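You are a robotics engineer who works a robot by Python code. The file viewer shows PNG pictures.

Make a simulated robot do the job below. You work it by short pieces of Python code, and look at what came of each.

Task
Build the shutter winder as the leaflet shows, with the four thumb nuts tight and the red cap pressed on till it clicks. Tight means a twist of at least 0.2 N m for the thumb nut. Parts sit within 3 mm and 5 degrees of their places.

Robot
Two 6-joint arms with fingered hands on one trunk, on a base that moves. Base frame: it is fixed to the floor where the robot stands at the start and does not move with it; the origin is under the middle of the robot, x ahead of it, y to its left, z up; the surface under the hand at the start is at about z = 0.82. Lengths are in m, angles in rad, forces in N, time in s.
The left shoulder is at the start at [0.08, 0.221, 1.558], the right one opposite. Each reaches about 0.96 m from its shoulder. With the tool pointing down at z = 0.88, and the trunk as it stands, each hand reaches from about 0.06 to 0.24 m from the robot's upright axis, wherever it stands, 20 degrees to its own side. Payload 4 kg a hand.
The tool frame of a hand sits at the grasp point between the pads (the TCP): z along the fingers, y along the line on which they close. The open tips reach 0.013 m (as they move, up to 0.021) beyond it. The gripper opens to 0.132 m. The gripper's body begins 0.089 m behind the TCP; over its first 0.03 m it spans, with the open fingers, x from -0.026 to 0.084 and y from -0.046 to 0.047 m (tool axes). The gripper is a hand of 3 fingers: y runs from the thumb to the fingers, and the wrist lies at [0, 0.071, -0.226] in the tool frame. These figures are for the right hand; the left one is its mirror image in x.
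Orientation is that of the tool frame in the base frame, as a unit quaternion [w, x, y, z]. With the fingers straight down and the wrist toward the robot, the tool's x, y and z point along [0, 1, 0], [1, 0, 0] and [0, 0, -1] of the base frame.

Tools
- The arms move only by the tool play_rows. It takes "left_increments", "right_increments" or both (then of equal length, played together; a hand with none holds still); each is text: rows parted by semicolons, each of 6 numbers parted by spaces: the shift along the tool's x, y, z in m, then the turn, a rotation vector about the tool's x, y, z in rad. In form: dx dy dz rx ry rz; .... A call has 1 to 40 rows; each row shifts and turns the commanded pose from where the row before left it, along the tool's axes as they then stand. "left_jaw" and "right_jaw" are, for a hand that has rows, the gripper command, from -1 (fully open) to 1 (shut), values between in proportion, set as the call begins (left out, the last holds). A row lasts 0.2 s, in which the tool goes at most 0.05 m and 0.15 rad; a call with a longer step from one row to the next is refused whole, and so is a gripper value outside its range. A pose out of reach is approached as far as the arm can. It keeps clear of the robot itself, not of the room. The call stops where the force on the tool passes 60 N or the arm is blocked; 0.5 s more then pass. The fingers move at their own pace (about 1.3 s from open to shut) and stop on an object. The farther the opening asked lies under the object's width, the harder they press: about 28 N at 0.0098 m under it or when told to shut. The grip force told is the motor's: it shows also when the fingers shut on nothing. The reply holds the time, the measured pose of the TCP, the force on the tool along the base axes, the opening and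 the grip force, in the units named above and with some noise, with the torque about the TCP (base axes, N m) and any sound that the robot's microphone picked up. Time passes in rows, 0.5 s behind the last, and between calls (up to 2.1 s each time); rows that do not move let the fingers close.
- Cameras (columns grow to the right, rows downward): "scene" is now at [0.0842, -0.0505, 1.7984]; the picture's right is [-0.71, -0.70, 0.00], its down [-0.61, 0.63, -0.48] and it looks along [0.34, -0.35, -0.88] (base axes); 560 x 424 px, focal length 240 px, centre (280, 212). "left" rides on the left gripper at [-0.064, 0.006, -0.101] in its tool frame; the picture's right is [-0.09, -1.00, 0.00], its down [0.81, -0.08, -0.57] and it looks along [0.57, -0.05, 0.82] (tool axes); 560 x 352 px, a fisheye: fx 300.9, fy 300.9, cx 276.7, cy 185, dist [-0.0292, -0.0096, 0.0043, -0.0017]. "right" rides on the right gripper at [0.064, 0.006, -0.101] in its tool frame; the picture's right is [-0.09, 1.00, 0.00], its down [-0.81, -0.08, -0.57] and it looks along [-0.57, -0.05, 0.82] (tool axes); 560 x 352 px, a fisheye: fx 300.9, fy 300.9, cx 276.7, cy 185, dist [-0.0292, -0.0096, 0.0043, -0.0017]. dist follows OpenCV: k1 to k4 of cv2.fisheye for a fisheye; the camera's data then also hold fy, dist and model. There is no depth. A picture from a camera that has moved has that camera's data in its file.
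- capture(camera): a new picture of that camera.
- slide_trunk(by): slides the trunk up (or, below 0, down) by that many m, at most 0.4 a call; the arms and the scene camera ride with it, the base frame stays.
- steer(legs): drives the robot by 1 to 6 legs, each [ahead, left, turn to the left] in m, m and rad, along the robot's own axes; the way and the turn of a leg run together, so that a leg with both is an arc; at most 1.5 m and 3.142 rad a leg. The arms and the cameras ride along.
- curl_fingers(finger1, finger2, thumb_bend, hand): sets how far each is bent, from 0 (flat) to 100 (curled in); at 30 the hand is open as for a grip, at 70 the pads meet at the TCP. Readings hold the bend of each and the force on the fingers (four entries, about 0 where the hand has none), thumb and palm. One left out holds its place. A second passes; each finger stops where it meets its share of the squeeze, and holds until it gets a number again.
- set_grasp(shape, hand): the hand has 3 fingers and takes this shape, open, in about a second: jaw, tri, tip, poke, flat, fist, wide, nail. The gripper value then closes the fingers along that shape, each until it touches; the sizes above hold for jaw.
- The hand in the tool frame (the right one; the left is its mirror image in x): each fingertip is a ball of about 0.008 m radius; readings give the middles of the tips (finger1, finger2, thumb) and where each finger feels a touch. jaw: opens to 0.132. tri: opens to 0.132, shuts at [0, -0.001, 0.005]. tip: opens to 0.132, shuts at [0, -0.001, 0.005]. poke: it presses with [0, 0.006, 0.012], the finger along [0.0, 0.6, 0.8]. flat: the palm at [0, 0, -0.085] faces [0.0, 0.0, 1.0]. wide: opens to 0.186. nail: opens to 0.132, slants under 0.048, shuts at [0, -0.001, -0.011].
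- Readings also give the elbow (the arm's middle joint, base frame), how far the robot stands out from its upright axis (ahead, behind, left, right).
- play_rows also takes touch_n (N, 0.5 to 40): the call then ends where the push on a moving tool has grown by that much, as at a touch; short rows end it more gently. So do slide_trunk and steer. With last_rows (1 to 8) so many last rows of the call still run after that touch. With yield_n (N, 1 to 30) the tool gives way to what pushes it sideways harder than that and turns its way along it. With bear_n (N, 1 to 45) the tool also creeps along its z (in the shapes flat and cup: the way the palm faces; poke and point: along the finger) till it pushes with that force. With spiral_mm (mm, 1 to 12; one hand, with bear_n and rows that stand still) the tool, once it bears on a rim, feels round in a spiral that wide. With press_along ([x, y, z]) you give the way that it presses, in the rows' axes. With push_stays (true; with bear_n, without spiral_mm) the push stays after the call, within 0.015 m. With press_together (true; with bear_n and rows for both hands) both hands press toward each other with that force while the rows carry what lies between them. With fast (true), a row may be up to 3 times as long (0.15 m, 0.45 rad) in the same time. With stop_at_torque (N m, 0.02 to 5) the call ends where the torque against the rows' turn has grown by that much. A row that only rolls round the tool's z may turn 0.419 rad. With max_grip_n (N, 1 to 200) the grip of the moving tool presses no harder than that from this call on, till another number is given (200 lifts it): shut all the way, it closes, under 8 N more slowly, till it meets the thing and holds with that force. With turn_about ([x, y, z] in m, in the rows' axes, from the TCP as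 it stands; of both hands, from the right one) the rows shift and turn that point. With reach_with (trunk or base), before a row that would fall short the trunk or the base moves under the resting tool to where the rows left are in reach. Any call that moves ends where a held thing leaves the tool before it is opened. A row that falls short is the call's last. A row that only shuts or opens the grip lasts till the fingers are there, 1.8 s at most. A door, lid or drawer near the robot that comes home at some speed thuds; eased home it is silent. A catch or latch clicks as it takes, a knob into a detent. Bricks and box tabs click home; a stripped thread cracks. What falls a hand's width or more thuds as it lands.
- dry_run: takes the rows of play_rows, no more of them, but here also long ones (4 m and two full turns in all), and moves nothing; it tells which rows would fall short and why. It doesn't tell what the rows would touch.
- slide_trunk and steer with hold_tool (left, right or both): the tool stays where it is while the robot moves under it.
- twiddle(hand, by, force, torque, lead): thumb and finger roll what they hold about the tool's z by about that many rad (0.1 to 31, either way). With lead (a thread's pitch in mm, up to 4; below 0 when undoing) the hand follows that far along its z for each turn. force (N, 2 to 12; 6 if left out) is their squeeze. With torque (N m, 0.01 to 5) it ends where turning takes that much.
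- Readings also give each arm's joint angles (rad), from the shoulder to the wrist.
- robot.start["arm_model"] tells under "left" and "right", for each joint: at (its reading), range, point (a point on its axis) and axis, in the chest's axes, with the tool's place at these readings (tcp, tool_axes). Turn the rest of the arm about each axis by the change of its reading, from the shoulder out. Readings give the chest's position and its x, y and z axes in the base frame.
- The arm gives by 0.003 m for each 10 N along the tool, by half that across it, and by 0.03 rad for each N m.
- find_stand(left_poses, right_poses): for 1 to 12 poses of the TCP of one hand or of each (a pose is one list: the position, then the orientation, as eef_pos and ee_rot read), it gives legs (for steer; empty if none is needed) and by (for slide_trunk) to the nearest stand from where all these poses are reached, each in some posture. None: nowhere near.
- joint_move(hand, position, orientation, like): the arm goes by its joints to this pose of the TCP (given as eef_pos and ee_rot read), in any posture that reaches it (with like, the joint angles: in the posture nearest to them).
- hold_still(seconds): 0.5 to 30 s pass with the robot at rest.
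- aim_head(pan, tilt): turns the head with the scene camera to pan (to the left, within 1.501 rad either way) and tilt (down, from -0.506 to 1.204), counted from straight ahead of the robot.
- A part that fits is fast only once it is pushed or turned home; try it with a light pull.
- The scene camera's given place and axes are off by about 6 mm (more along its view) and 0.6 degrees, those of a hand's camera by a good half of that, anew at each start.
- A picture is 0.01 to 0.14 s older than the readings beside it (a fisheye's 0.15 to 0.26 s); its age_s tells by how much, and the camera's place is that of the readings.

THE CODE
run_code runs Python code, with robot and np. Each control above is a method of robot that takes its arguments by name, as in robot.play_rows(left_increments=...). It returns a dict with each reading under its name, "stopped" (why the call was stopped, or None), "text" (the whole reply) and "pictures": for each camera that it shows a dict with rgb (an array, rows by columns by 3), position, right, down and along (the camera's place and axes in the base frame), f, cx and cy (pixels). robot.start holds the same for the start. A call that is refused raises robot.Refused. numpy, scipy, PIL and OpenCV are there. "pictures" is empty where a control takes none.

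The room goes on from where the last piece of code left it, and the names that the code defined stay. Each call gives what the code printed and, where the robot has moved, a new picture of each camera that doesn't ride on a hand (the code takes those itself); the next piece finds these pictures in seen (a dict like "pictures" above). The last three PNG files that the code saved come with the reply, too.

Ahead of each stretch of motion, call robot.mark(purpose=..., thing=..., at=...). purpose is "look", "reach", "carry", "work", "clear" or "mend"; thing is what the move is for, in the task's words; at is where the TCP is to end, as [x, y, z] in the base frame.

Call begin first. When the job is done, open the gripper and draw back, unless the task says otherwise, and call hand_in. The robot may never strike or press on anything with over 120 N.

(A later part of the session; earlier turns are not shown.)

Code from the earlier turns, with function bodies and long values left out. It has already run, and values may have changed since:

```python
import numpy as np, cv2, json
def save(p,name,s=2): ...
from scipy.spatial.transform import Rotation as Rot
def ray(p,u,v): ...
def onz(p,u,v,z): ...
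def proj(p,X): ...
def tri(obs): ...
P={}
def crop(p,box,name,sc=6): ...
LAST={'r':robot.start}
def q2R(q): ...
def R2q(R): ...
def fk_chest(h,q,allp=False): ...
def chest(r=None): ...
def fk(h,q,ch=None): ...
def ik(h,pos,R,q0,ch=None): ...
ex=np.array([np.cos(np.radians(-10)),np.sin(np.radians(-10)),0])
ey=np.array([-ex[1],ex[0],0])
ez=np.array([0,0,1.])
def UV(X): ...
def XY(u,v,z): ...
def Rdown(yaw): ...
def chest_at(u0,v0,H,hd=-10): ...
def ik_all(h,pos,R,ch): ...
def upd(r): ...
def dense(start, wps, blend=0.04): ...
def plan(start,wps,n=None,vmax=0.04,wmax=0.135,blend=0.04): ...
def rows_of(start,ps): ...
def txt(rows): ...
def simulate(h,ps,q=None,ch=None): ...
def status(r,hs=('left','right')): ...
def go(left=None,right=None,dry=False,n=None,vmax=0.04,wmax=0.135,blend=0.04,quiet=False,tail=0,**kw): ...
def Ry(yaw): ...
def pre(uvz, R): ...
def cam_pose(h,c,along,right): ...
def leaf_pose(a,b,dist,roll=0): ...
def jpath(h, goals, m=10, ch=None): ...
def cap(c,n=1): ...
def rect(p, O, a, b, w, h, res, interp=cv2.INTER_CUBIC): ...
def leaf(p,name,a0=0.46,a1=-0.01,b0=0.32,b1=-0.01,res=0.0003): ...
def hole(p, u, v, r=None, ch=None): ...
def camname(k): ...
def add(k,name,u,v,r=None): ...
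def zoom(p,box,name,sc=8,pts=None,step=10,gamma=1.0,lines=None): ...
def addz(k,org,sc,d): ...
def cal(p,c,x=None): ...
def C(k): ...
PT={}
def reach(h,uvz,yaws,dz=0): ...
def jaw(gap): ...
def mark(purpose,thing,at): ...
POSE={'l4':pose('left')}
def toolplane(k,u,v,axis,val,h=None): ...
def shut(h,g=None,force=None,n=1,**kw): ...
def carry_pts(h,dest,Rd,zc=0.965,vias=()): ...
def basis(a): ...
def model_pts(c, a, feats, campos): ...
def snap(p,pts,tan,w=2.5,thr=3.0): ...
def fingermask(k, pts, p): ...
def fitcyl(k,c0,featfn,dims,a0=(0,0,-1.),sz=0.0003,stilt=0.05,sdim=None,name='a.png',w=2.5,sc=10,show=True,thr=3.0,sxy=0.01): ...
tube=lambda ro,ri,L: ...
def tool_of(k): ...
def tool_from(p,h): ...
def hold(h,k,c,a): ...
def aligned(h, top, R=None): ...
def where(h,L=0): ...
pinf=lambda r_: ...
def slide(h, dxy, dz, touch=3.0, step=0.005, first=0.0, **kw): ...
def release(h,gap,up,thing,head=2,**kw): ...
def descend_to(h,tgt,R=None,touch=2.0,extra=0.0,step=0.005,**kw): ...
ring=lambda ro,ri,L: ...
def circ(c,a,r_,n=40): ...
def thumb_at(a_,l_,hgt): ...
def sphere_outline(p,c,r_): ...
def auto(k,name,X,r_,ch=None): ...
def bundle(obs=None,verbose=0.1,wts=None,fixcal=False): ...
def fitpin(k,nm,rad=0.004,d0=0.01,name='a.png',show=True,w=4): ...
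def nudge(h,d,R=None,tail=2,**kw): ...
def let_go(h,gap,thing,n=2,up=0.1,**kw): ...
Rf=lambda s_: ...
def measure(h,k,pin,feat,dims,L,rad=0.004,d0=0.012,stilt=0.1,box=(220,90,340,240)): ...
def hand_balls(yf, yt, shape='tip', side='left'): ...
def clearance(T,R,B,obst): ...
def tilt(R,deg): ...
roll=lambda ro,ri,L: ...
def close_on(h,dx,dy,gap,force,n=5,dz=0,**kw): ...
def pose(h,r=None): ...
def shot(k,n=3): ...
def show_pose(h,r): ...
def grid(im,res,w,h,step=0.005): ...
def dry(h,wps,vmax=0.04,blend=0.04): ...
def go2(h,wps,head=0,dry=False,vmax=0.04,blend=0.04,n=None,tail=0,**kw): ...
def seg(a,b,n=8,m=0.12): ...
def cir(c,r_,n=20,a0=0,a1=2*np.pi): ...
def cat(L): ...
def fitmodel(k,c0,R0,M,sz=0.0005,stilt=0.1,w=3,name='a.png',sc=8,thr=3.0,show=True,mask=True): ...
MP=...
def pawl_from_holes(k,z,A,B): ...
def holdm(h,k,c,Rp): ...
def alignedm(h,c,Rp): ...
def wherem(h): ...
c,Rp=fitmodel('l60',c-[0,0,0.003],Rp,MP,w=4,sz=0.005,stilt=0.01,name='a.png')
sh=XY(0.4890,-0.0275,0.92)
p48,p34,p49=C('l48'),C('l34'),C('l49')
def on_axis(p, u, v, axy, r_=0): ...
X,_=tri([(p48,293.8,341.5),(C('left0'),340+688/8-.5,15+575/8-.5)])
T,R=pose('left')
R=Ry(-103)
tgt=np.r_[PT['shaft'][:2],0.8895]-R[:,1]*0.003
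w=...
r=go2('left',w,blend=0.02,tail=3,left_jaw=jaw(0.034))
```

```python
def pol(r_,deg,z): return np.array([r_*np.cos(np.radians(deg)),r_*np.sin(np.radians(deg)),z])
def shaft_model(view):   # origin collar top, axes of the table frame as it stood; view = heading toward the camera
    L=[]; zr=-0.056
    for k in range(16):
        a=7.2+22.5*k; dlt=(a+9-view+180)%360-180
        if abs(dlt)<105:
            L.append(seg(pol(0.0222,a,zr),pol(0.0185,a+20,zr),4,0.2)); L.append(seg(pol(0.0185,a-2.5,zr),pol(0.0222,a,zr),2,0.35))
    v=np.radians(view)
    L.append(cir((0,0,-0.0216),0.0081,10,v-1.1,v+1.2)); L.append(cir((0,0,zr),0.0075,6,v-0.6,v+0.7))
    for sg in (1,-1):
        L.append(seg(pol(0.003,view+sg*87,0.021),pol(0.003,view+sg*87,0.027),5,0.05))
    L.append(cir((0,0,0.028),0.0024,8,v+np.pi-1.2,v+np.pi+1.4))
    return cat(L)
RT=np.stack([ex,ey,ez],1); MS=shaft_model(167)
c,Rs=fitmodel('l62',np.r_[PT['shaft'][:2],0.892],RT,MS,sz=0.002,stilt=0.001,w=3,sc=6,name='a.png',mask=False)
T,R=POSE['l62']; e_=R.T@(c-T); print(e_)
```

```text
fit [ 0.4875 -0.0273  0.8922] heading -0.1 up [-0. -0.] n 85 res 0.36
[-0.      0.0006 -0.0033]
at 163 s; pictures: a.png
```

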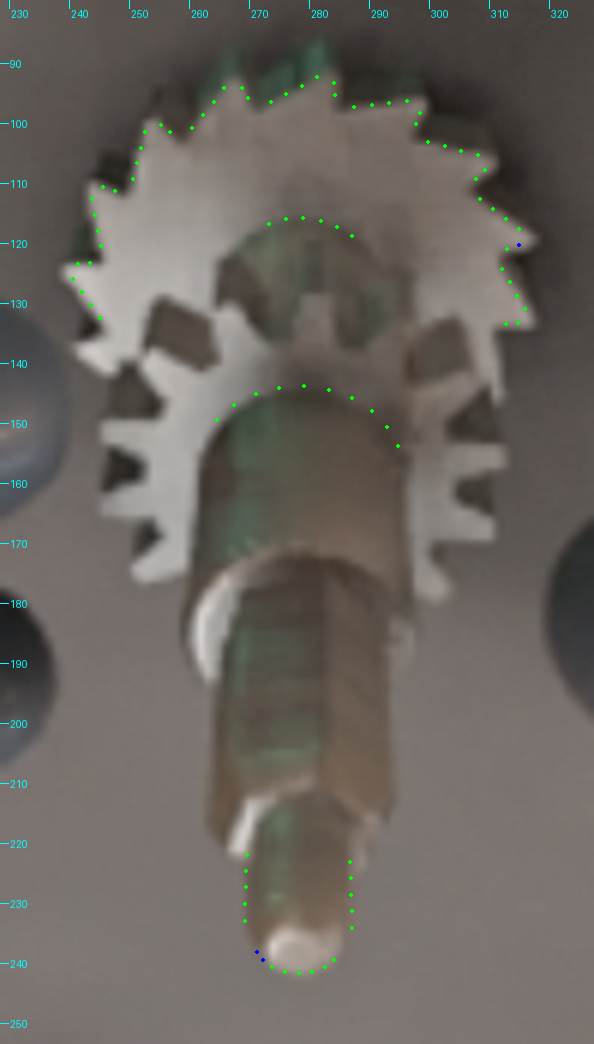

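```python
r=close_on('left',0,-0.002,0.002,14,n=4)
mark('carry','ratchet shaft',np.r_[PT['pR_b'][:2],0.904])
T,R=pose('left')
r=go2('left',[(T+[0,0,0.02],R)],vmax=0.01,tail=3); print(r['left_fingertips'],r['left_finger forces'],r.get('left_mean force'))
shot('l63'); T,R=POSE['l63']
c,Rs=fitmodel('l63',T+R@np.array([0,0.002,-0.0033]),Rs,MS,sz=0.001,stilt=0.2,w=4,sc=6,name='a.png'); holdm('left','l63',c,Rs)
```

```text
t 164.6 stopped None
left uvz [ 0.4888 -0.026   0.8901] yaw -103.1 tilt [ 0.004 -0.   ] F [0.2, -0.2, -0.4] T [-0.05, -0.02, -0.01] gap 0.008 gf 14.0
[[-0.0116, 0.0119, 0.0043], [0.0116, 0.0086, 0.0048], [-0.0001, -0.0118, 0.0033]] [[-0.0071, 0.0081, 0.0052], [0.0061, 0.0052, 0.0056], [-0.0014, -0.0057, 0.0033]] [3.6, 3.1, 0.1, 0.0, 6.0, 0.0]
t 165.9 stopped None
left uvz [ 0.489  -0.0241  0.9097] yaw -103.1 tilt [ 0.004 -0.   ] F [-0.5, 0.6, -1.3] T [-0.02, -0.03, -0.04] gap 0.0082 gf 14.1
  err mm [ 0.2  2.  -0.4] maxerr 0.0000 minmargin 0.14(end 0.14) elbow zmin 0.927 qend [ 0.49 -0.09  0.    2.42 -0.53 -1.8  -2.55]
[[-0.0116, 0.0119, 0.0043], [0.0115, 0.0074, 0.0043], [0.0002, -0.0103, 0.0024]] [8.8, 6.4, 0.0, 0.1, 11.1, 0.0] [-0.1, -0.13, -1.74]
fit [ 0.4873 -0.0274  0.9134] heading -1.5 up [-0.018 -0.048] n 78 res 0.24
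in hand [-0.0009  0.0037 -0.0037] [  2.9   0.5 -11.5]
at 166 s; pictures: scene, a.png
```

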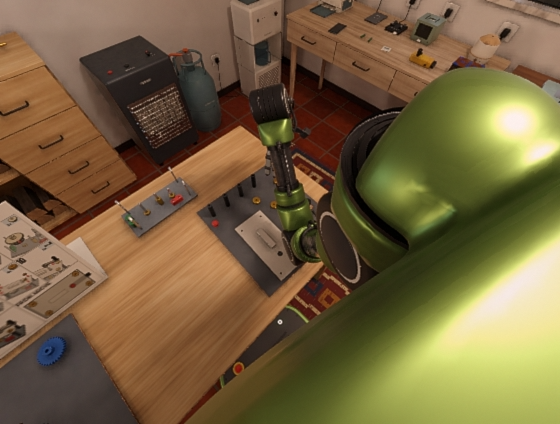

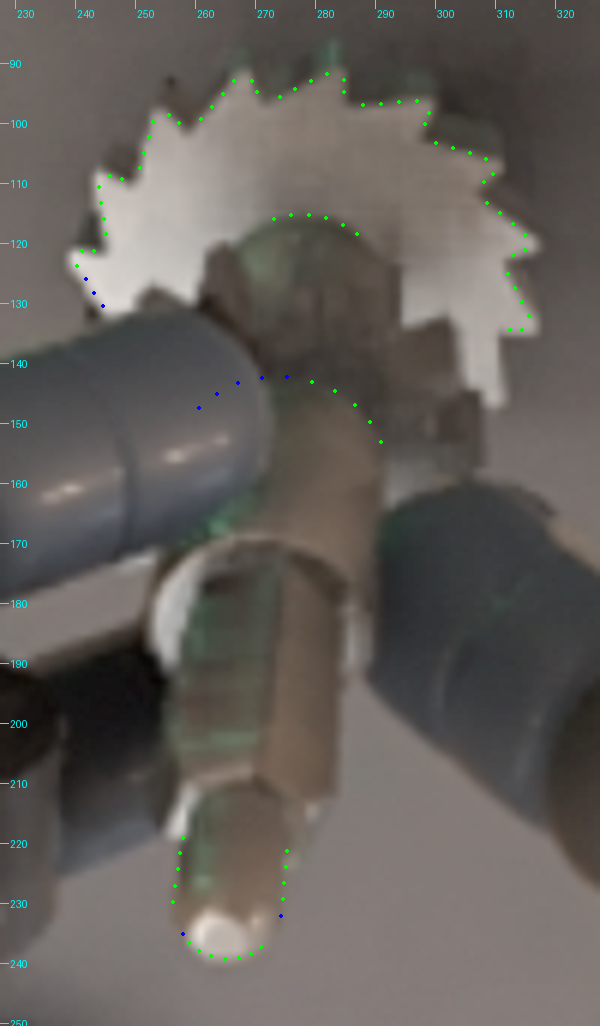

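```python
LS=0.0655
RS=Rot.from_euler('z',np.radians(-70.2)).as_matrix()@RT
Tg,Rg=alignedm('left',PT['pR_t']+[0,0,LS+0.008],RS); T,R=pose('left'); print(np.degrees(np.arctan2(Rg[1,1],Rg[0,1]))+10,UV(Tg))
w=[(XY(0.50,-0.06,0.925),Ry(-110)),(XY(0.57,-0.20,0.94),Ry(-128)),(XY(0.70,-0.48,0.958),Ry(-160)),(XY(0.775,-0.572,0.962),Rg),(Tg+[0,0,0.014],Rg),(Tg,Rg)]
r=go2('left',w,blend=0.03,vmax=0.03,tail=3); print(r['left_finger forces'])
shot('l64'); c,Rs=fitmodel('l64',*wherem('left'),MS,sz=0.001,stilt=0.2,w=4,sc=6,name='a.png'); holdm('left','l64',c,Rs)
print('bottom',UV(c-Rs[:,2]*LS))
zoom(P['l64'],(190,0,370,180),'b.png',6,gamma=0.8,pts=[(*proj(C('l64'),PT[n_])[0],n_) for n_ in PT if n_[-2:] in('_b','_t')],lines=[proj(C('l64'),circ(PT['pR_b']+[0,0,z],ez,0.0098)) for z in (0,0.0095)])
```

```text
188.3006264528718 [ 0.8308 -0.5805  0.9459]
t 171.6 stopped None
left uvz [ 0.8328 -0.5789  0.9432] yaw 188.5 tilt [-0.054 -0.003] F [-0.3, 0.0, -2.7] T [0.01, 0.02, 0.04] gap 0.0067 gf 14.0
  err mm [ 2.   1.6 -2.7] maxerr 0.0000 minmargin 0.06(end 0.57) elbow zmin 0.927 qend [-0.58  0.92  0.    0.94 -0.44 -1.38 -2.43]
[9.2, 5.9, 0.0, 0.0, 10.7, 0.0]
fit [ 0.8295 -0.5782  0.9474] heading -70.8 up [ 0.014 -0.013] n 80 res 0.25
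in hand [-0.0011  0.0034 -0.004 ] [  2.5  -0.4 -10.6]
bottom [ 0.8286 -0.5774  0.8819]
at 172 s; pictures: scene, a.png, b.png
```

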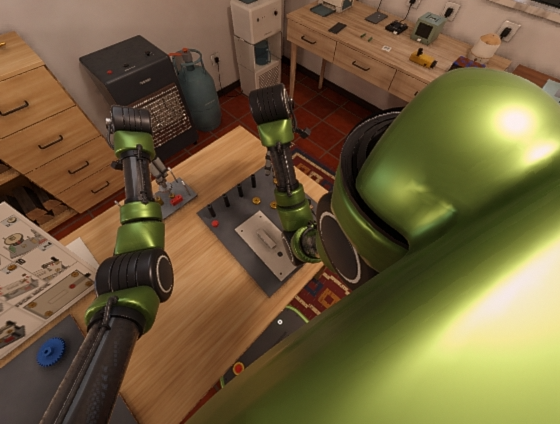

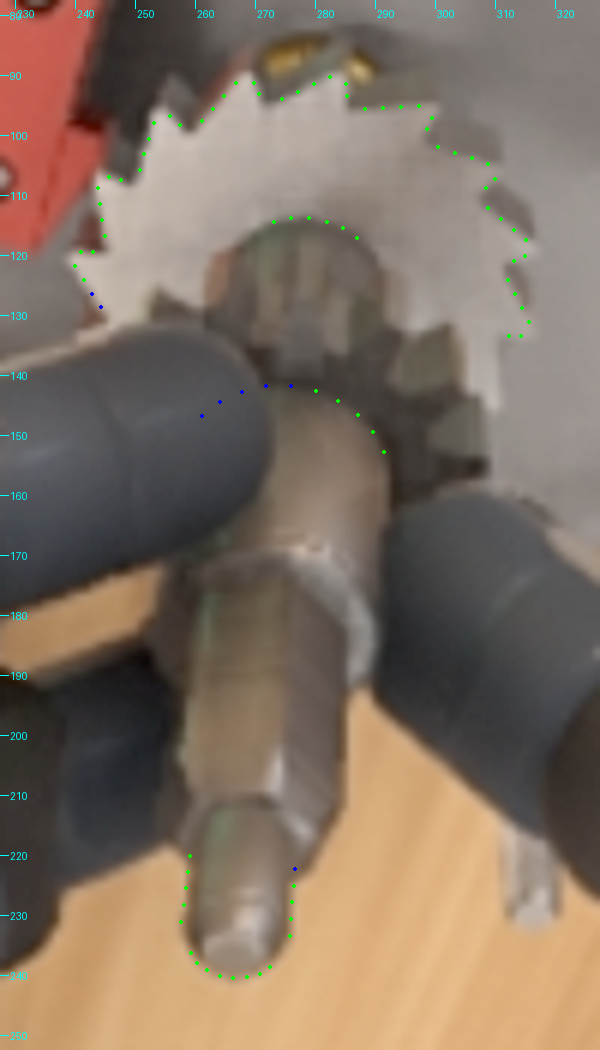

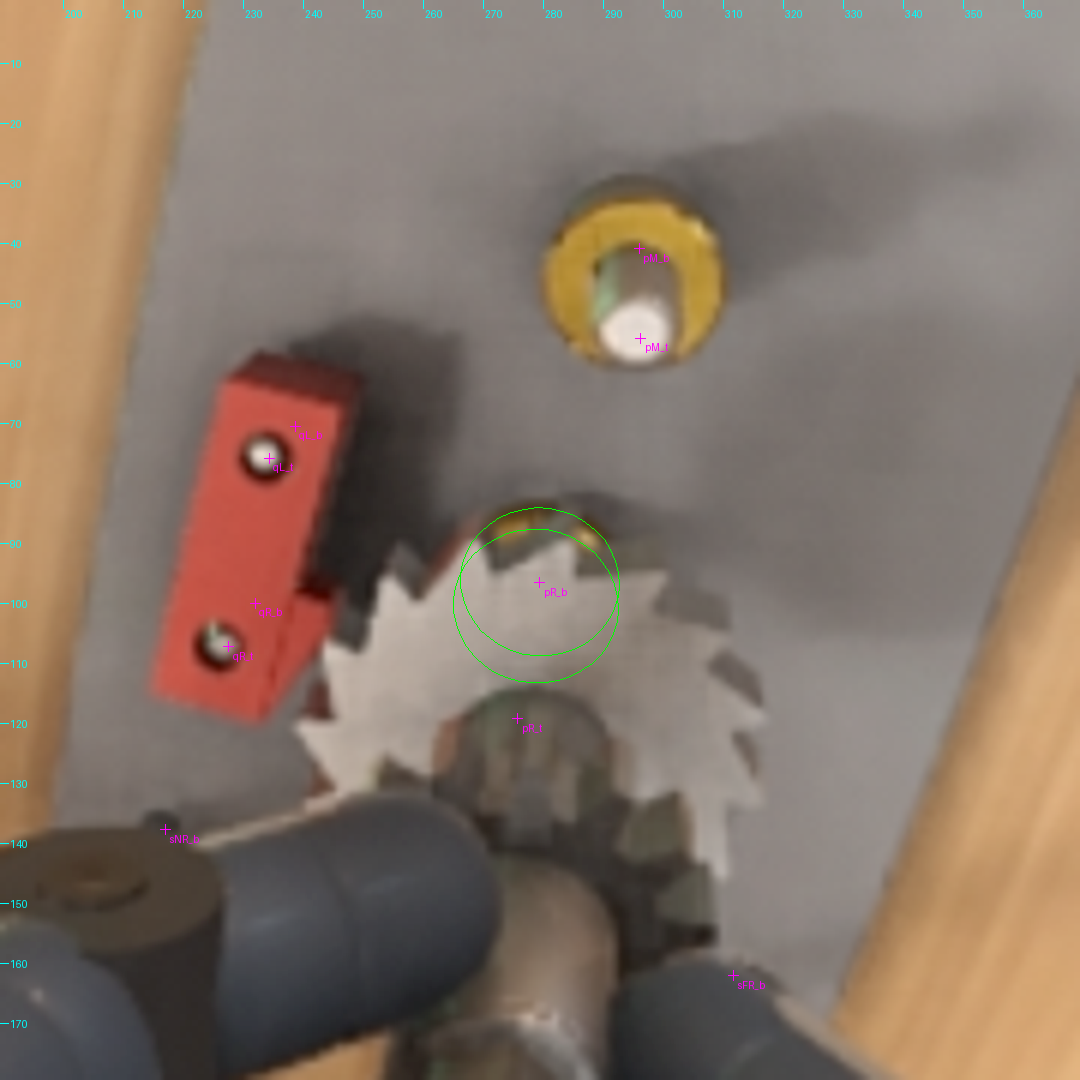

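```python
def bright(p,u,v,r_): return hole({'rgb':255-p['rgb'].min(2,keepdims=True)},u,v,r_)
def landmarks(k,names):
    p=C(k); ds=[]
    for n_,r_ in names:
        u,v=proj(p,PT[n_])[0]; u2,v2=bright(P[k],u,v,r_); d=onz(p,u2,v2,PT[n_][2])-PT[n_]; ds.append(d); print(' ',n_,np.round(UV(d)[:2]*1000,1),end='')
    print(); return np.mean(ds,0)
off=landmarks('l64',[('pM_t',8),('qL_t',4.5),('qR_t',4.5)])
Tg,Rg=alignedm('left',PT['pR_t']+off+[0,0,LS+0.003],RS)
r=nudge('left',Tg-pose('left')[0],Rg,tail=3)
shot('l65'); c,Rs=fitmodel('l65',*wherem('left'),MS,sz=0.001,stilt=0.2,w=4,sc=6,name='a.png'); holdm('left','l65',c,Rs)
off=landmarks('l65',[('pM_t',8),('qL_t',4.5),('qR_t',4.5)])
d=PT['pR_t']+off-(c-Rs[:,2]*LS); print('pin - bottom',UV(d)*1000)
```

```text
pM_t [-0.5  0.5]  qL_t [-0.7  0.2]  qR_t [-1.1  0.3]
t 172.5 None asked [-3.  -1.5 -2.6] moved [-3.  -1.2 -3.2] F [-0.2, 0.2, -1.9]
fit [ 0.8264 -0.5793  0.9444] heading -70.4 up [0.002 0.001] n 80 res 0.25
in hand [-0.0013  0.0034 -0.0042] [  2.5  -0.4 -10.6]
  pM_t [-0.   0.6]  qL_t [-0.1  0.3]  qR_t [-0.2  0.1]
pin - bottom [ 0.838  -0.3512 -2.623 ]
at 173 s; pictures: scene, a.png
```

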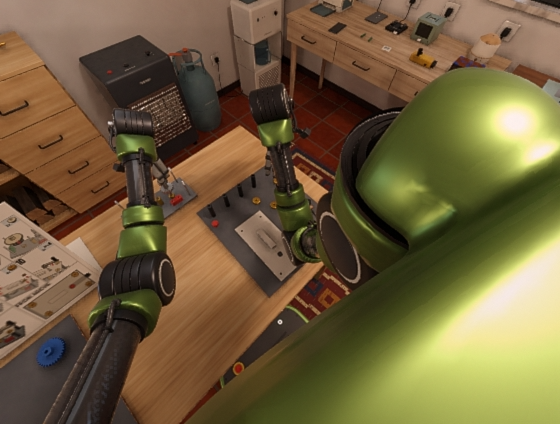

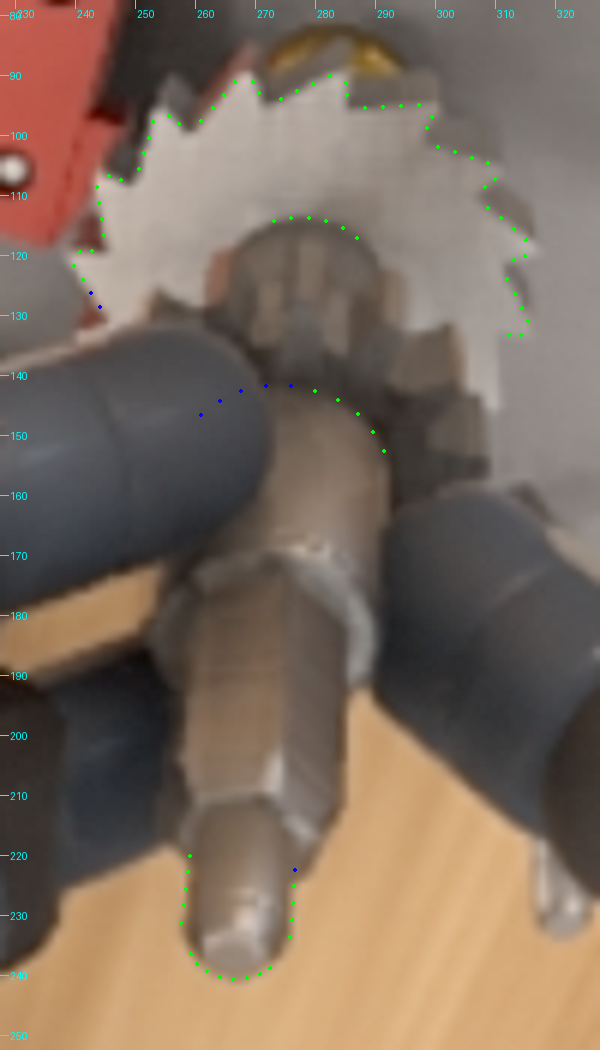

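```python
r=slide('left',XY(0.0005,-0.0001,0),0.041,touch=5,step=0.004); print(r['left_finger forces'])
c,Rs=wherem('left'); print('bottom',UV(c-Rs[:,2]*LS))
shot('l66'); zoom(P['l66'],(190,40,370,250),'b.png',5,gamma=0.8)
```

```text
t 176.1 stopped stopped in row 13 (left hand): the force on the tool changed by as much as was asked; the commanded pose now lies on the row's line, as far along as the tool got
left uvz [ 0.8303 -0.5821  0.903 ] yaw 189.0 tilt [-0.042 -0.017] F [0.9, 0.9, -1.3] T [0.0, 0.02, 0.0] gap 0.0069 gf 14.4
moved [  0.5443  -1.9349 -37.    ]
[9.8, 6.1, 0.1, 0.0, 11.4, 0.1]
bottom [ 0.8267 -0.5813  0.8419]
at 176 s; pictures: scene, b.png
```

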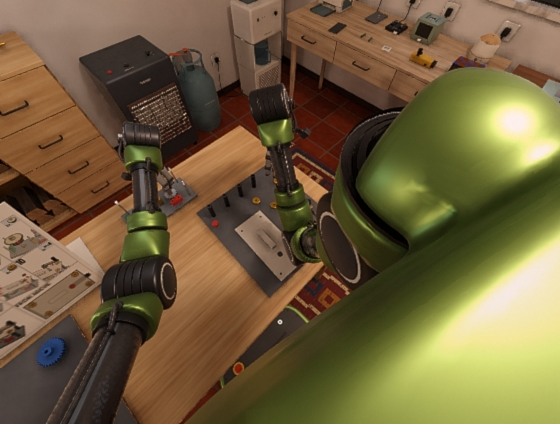

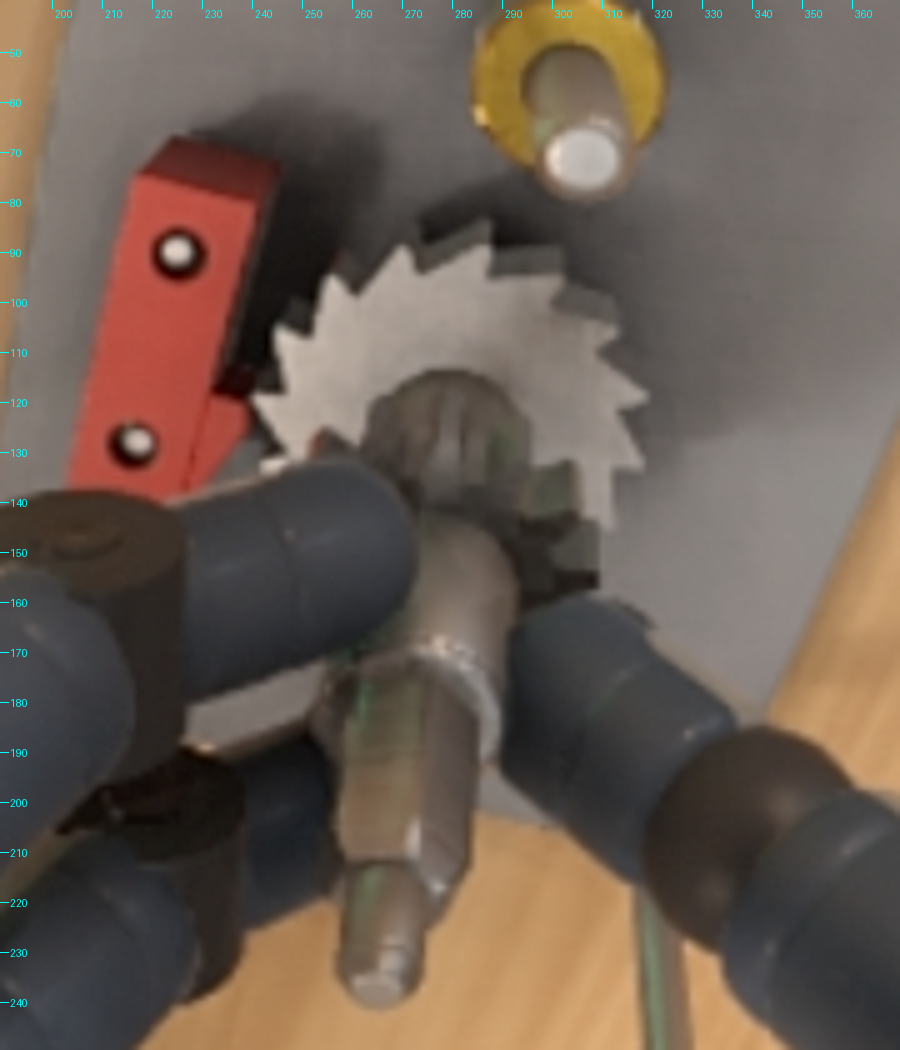

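```python
let_go('left',0.036,'ratchet shaft',n=3)
shot('l67'); c,Rs=fitmodel('l67',*wherem('left'),MS,sz=0.003,stilt=0.2,w=4,sc=6,name='a.png'); print('bottom',UV(c-Rs[:,2]*LS))
p=C('l62'); wh=PT['white']
for nme,(u,v),r_ in [('hub base',(962/2,243/2),0.011)]: print(nme,on_axis(p,u,v,wh,r_))
hub=lambda ro,ri,L:[('full',0,ro),('full',0,ri),('near',L,ro)]
cwh,_,dWH=fitcyl('l62',wh,hub,[0.011,0.0043,0.017],sz=0.0001,stilt=0.0005,sdim=[0.002,0.0005,0.005],name='b.png',w=4)
grid(rect(p,np.r_[cwh[:2],cwh[2]-dWH[2]]+ey*0.05+ex*0.05,-ey,-ex,0.1,0.1,0.0001),0.0001,0.1,0.1,0.01).save('c.png')
T,R=pose('left'); R2=Ry(-108); tgt=np.r_[wh[:2],wh[2]-0.0025]-R2[:,1]*0.002
mark('reach','white gear drum',tgt)
w=[(np.r_[T[:2],0.962],R),(XY(0.74,-0.50,0.965),Ry(-160)),(XY(0.58,-0.15,0.93),Ry(-120)),(np.r_[tgt[:2],0.915],R2),(tgt,R2)]
r=go2('left',w,blend=0.025,tail=3)
shot('l68')
```

```text
released 177.7 0.0383 [0.0, 0.0, 0.0, 0.1, 0.0, 0.0]
fit [ 0.8266 -0.5788  0.9079] heading -71.0 up [0.    0.013] n 80 res 0.23
bottom [ 0.8266 -0.5796  0.8424]
hub base 0.8616279218047259
fit top [0.4805 0.0982 0.8777] axis [-0. -0.] dims [11.51  4.21 18.03] n 80 rms 0.13
t 183.2 stopped None
left uvz [0.4812 0.1006 0.8744] yaw -108.0 tilt [0.004 0.002] F [-0.3, -0.1, 0.8] T [-0.02, 0.0, 0.01] gap 0.0383 gf 0.1
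  err mm [-0.6  0.7 -0.8] maxerr 0.0000 minmargin 0.08(end 0.19) elbow zmin 0.930 qend [ 0.85  0.03  0.    2.18 -0.27 -1.54 -2.81]
at 183 s; pictures: scene, a.png, b.png, c.png
```

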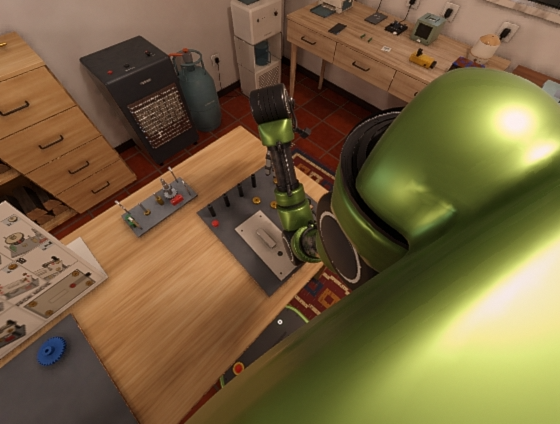

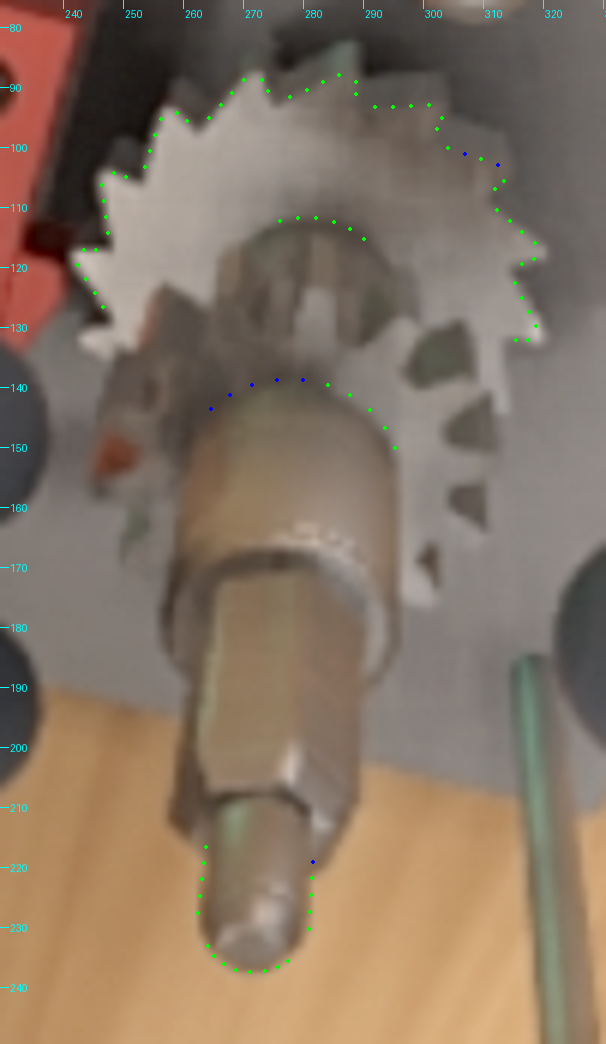

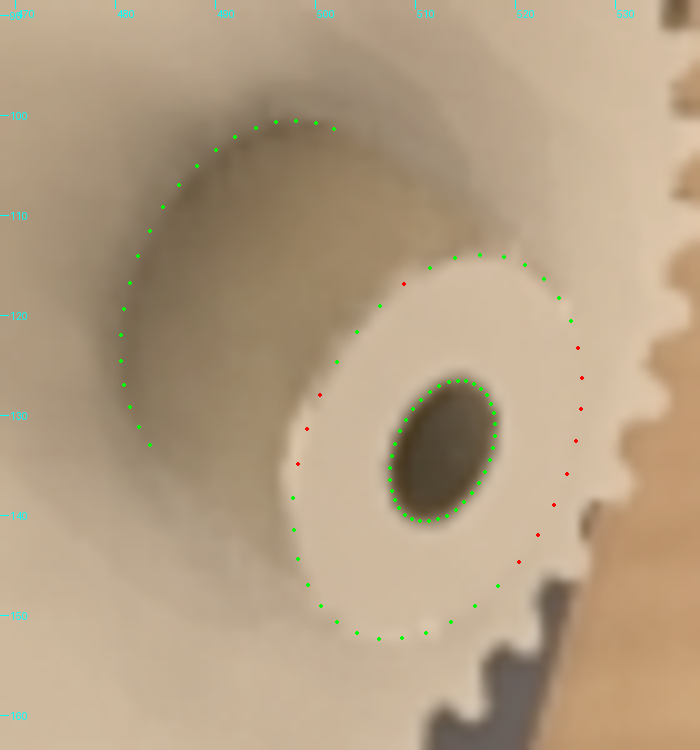

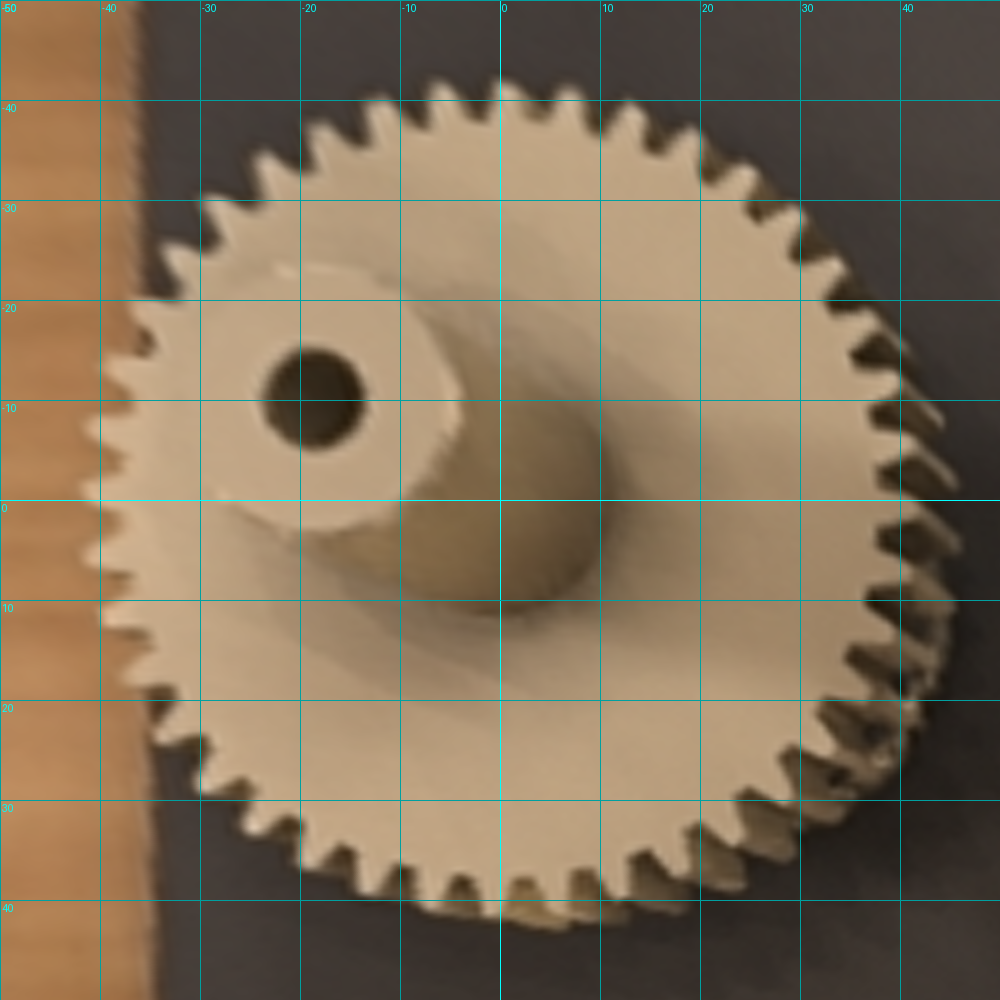

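```python
import inspect
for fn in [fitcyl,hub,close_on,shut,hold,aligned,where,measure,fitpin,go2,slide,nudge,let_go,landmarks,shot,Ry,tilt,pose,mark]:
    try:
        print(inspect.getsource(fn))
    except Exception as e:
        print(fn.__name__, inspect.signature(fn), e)
print(dWH)
status()
```

```text
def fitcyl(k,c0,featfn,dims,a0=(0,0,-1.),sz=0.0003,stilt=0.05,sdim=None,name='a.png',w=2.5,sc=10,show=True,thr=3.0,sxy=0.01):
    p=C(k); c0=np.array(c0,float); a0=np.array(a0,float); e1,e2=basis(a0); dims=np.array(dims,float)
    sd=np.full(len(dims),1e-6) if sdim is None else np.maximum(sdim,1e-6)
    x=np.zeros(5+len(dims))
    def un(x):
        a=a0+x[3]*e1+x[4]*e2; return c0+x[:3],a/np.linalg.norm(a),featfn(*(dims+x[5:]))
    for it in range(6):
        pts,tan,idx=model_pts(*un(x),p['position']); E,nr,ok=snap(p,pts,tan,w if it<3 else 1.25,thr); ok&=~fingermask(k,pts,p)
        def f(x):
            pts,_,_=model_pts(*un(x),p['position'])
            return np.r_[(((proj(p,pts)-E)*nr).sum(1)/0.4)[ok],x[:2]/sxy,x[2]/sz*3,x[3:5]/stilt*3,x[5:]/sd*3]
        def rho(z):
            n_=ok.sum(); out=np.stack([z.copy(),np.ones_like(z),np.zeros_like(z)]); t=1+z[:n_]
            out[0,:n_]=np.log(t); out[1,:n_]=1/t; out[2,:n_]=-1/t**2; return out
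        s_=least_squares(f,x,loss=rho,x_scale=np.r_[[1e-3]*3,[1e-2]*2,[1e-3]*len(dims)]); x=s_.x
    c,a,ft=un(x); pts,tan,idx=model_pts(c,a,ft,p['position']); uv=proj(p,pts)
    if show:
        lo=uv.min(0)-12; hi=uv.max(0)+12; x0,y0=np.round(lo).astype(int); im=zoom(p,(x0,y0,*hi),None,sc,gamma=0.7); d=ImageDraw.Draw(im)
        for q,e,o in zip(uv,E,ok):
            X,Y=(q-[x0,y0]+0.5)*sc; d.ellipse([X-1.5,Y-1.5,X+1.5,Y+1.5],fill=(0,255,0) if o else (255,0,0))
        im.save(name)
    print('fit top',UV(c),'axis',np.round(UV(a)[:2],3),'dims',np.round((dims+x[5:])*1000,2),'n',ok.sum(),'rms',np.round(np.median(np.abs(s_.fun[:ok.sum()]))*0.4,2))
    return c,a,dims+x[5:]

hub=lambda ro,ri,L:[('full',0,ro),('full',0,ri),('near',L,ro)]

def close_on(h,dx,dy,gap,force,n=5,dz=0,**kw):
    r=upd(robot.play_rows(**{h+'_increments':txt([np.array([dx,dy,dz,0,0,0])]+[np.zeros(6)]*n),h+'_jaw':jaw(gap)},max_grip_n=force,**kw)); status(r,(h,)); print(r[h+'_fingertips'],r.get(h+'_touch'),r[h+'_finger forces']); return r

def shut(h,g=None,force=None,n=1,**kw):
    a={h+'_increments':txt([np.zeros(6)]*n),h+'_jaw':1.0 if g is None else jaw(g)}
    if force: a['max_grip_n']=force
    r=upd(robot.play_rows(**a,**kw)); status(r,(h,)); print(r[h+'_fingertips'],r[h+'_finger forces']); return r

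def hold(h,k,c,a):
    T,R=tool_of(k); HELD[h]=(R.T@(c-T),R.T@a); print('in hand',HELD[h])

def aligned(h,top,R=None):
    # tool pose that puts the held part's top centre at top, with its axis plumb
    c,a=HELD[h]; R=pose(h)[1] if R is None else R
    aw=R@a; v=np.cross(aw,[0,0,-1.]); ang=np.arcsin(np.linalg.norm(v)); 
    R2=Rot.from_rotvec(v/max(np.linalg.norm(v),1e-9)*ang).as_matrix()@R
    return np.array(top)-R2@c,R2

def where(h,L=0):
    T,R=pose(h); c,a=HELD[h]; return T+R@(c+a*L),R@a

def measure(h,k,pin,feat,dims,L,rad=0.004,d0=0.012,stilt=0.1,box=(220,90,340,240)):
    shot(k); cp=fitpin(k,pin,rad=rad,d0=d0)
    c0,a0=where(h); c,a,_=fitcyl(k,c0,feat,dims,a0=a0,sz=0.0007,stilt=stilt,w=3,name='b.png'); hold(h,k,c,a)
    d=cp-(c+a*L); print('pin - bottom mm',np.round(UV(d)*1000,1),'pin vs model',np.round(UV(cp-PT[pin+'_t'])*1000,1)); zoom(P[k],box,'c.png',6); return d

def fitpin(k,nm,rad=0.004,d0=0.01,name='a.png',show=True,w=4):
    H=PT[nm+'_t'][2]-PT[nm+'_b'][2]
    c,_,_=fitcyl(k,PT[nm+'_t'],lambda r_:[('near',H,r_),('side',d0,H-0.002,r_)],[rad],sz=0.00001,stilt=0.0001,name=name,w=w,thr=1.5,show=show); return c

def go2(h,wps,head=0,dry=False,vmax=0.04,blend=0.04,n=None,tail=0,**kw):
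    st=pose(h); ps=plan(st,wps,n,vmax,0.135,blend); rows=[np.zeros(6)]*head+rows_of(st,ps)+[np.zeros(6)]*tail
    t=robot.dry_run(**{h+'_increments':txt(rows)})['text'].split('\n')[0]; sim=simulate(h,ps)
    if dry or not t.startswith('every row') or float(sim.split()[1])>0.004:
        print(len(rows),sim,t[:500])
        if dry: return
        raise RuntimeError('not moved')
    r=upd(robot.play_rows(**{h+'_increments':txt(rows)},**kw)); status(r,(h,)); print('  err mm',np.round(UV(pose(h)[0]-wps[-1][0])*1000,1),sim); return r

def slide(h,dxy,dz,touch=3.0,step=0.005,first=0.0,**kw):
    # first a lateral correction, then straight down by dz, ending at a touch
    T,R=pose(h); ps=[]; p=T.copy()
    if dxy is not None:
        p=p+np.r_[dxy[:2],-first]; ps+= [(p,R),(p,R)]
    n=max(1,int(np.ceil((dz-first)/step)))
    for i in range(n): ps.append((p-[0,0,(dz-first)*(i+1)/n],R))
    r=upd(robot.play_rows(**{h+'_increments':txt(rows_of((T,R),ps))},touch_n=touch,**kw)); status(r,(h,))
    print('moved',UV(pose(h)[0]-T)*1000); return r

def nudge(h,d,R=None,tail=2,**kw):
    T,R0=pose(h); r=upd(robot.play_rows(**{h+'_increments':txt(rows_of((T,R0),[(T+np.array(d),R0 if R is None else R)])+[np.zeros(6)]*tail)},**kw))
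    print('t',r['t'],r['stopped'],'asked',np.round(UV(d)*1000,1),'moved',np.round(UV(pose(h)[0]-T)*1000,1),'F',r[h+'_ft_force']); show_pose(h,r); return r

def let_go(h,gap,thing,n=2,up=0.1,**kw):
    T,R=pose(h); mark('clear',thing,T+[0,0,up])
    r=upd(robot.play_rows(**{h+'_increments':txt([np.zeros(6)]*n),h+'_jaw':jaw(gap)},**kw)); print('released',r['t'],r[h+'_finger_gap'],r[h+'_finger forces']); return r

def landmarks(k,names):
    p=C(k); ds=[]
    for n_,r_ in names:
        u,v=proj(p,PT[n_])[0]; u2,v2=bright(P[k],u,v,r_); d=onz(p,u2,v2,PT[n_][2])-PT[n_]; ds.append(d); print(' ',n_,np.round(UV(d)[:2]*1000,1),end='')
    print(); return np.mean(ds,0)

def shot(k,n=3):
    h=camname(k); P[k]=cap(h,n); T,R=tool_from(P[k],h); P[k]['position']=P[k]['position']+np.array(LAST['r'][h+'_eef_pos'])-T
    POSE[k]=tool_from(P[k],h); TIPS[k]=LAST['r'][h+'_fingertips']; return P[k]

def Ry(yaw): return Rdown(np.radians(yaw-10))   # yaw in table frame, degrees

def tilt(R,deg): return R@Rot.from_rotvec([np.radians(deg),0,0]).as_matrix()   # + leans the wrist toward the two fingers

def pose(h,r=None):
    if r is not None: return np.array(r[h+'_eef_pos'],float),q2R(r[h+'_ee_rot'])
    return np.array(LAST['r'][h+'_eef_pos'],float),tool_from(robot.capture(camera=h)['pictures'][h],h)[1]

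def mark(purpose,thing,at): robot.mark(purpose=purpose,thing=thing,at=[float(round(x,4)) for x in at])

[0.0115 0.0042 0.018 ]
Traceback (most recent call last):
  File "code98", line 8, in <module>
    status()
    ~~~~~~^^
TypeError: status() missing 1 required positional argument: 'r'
at 183 s; pictures: none, as the robot has not moved
```

```python
status(LAST['r'],('left','right'))
c,a,_=fitcyl('l68',PT['white'],hub,dWH,sz=0.0003,stilt=0.001,w=4,name='a.png')
T,R=pose('left'); print('in tool',np.round(R.T@(c-T)*1000,1), LAST['r']['left_fingertips'])
save(P['l68'],'b.png') if False else zoom(P['l68'],(0,0,560,352),'b.png',2)
```

```text
t 183.2 stopped None
left uvz [0.4812 0.1006 0.8744] yaw -108.0 tilt [0.004 0.002] F [-0.3, -0.1, 0.8] T [-0.02, 0.0, 0.01] gap 0.0383 gf 0.1
right uvz [ 0.5889 -0.8781  0.9911] yaw 114.4 tilt [ 0.001 -0.002] F [0.4, -0.2, 0.2] T [-0.01, 0.04, 0.02] gap 0.132 gf 0.1
fit top [0.4804 0.0974 0.8777] axis [-0.  0.] dims [11.51  4.21 18.03] n 82 rms 0.26
in tool [ 0.2  3.3 -3.3] [[-0.0118, 0.0259, 0.0053], [0.0121, 0.0258, 0.0052], [0.0003, -0.0271, 0.0048]]
at 183 s; pictures: a.png, b.png
```

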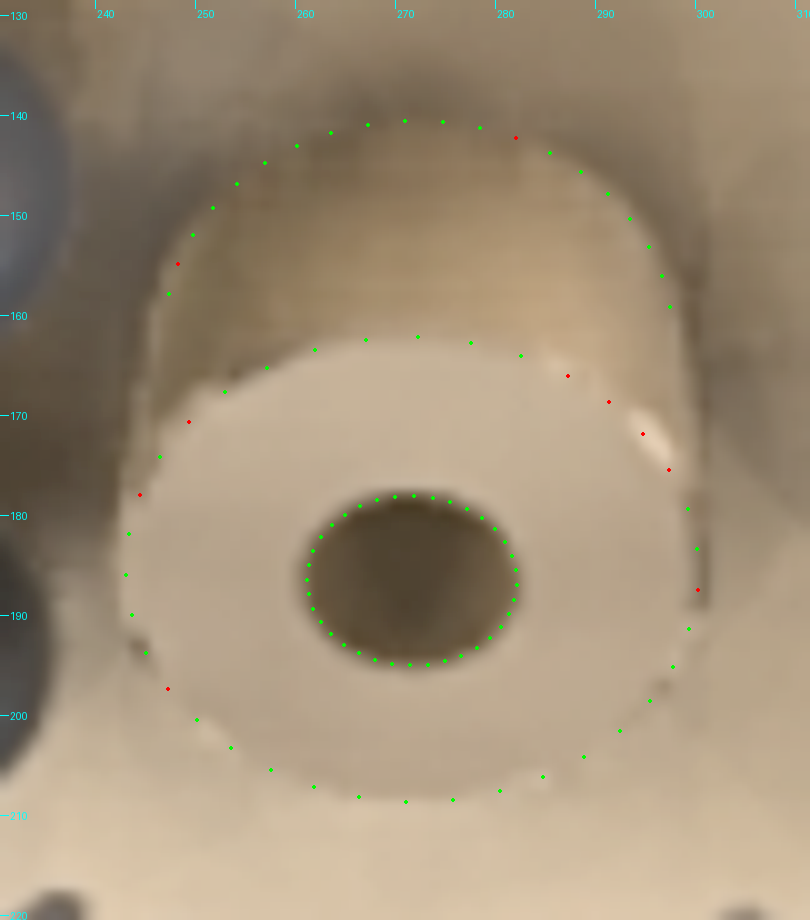

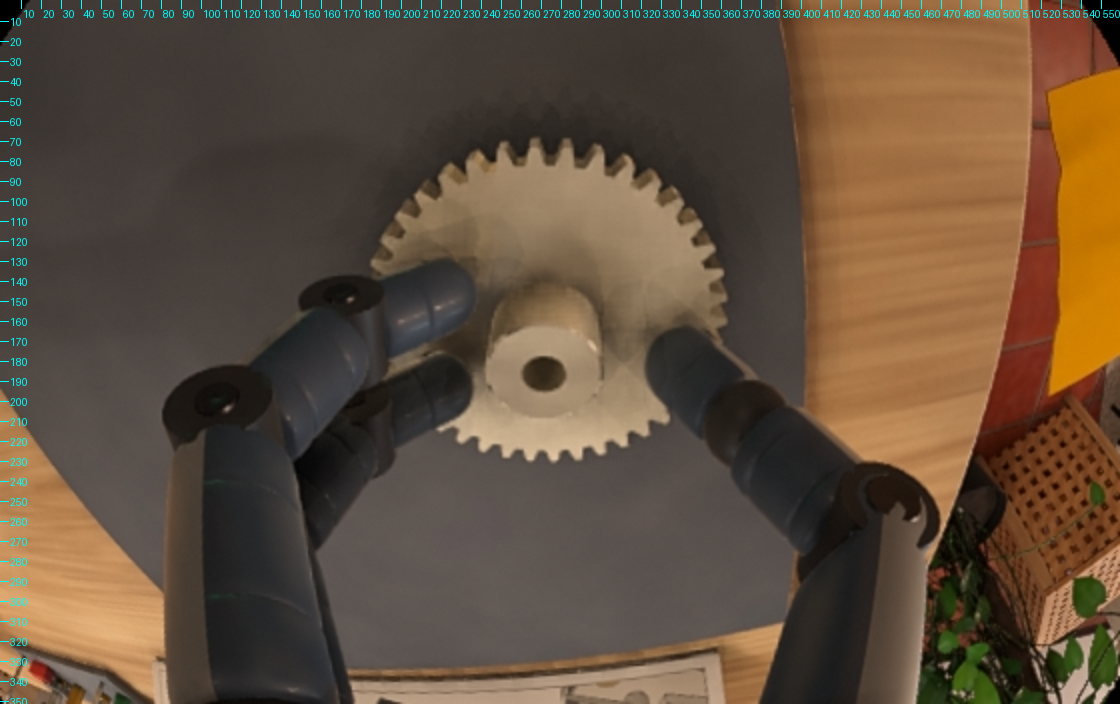

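```python
r=close_on('left',0.0002,0.0012,0.011,12,n=4,dz=-0.001)
shot('l69')
c,a,_=fitcyl('l69',PT['white'],hub,dWH,sz=0.0005,stilt=0.05,w=4,name='a.png'); hold('left','l69',c,a)
zoom(P['l69'],(140,40,420,280),'b.png',3)
```

```text
t 184.5 stopped None
left uvz [0.4818 0.0999 0.8755] yaw -108.1 tilt [0.004 0.002] F [-0.5, 0.6, 0.3] T [0.01, 0.03, 0.01] gap 0.019 gf 8.5
[[-0.0119, 0.0147, 0.0037], [0.0114, 0.0149, 0.0037], [0.0001, -0.0165, 0.0031]] [[-0.0071, 0.0109, 0.004], [0.0071, 0.0116, 0.003], [-0.0003, -0.0096, 0.0027]] [2.7, 2.2, 0.0, 0.0, 5.0, 0.0]
fit top [0.4813 0.0977 0.8778] axis [0.01  0.023] dims [11.51  4.21 18.03] n 67 rms 0.22
in hand (array([ 0.0002,  0.0022, -0.0023]), array([-0.001 , -0.0216,  0.9998]))
at 185 s; pictures: scene, a.png, b.png
```

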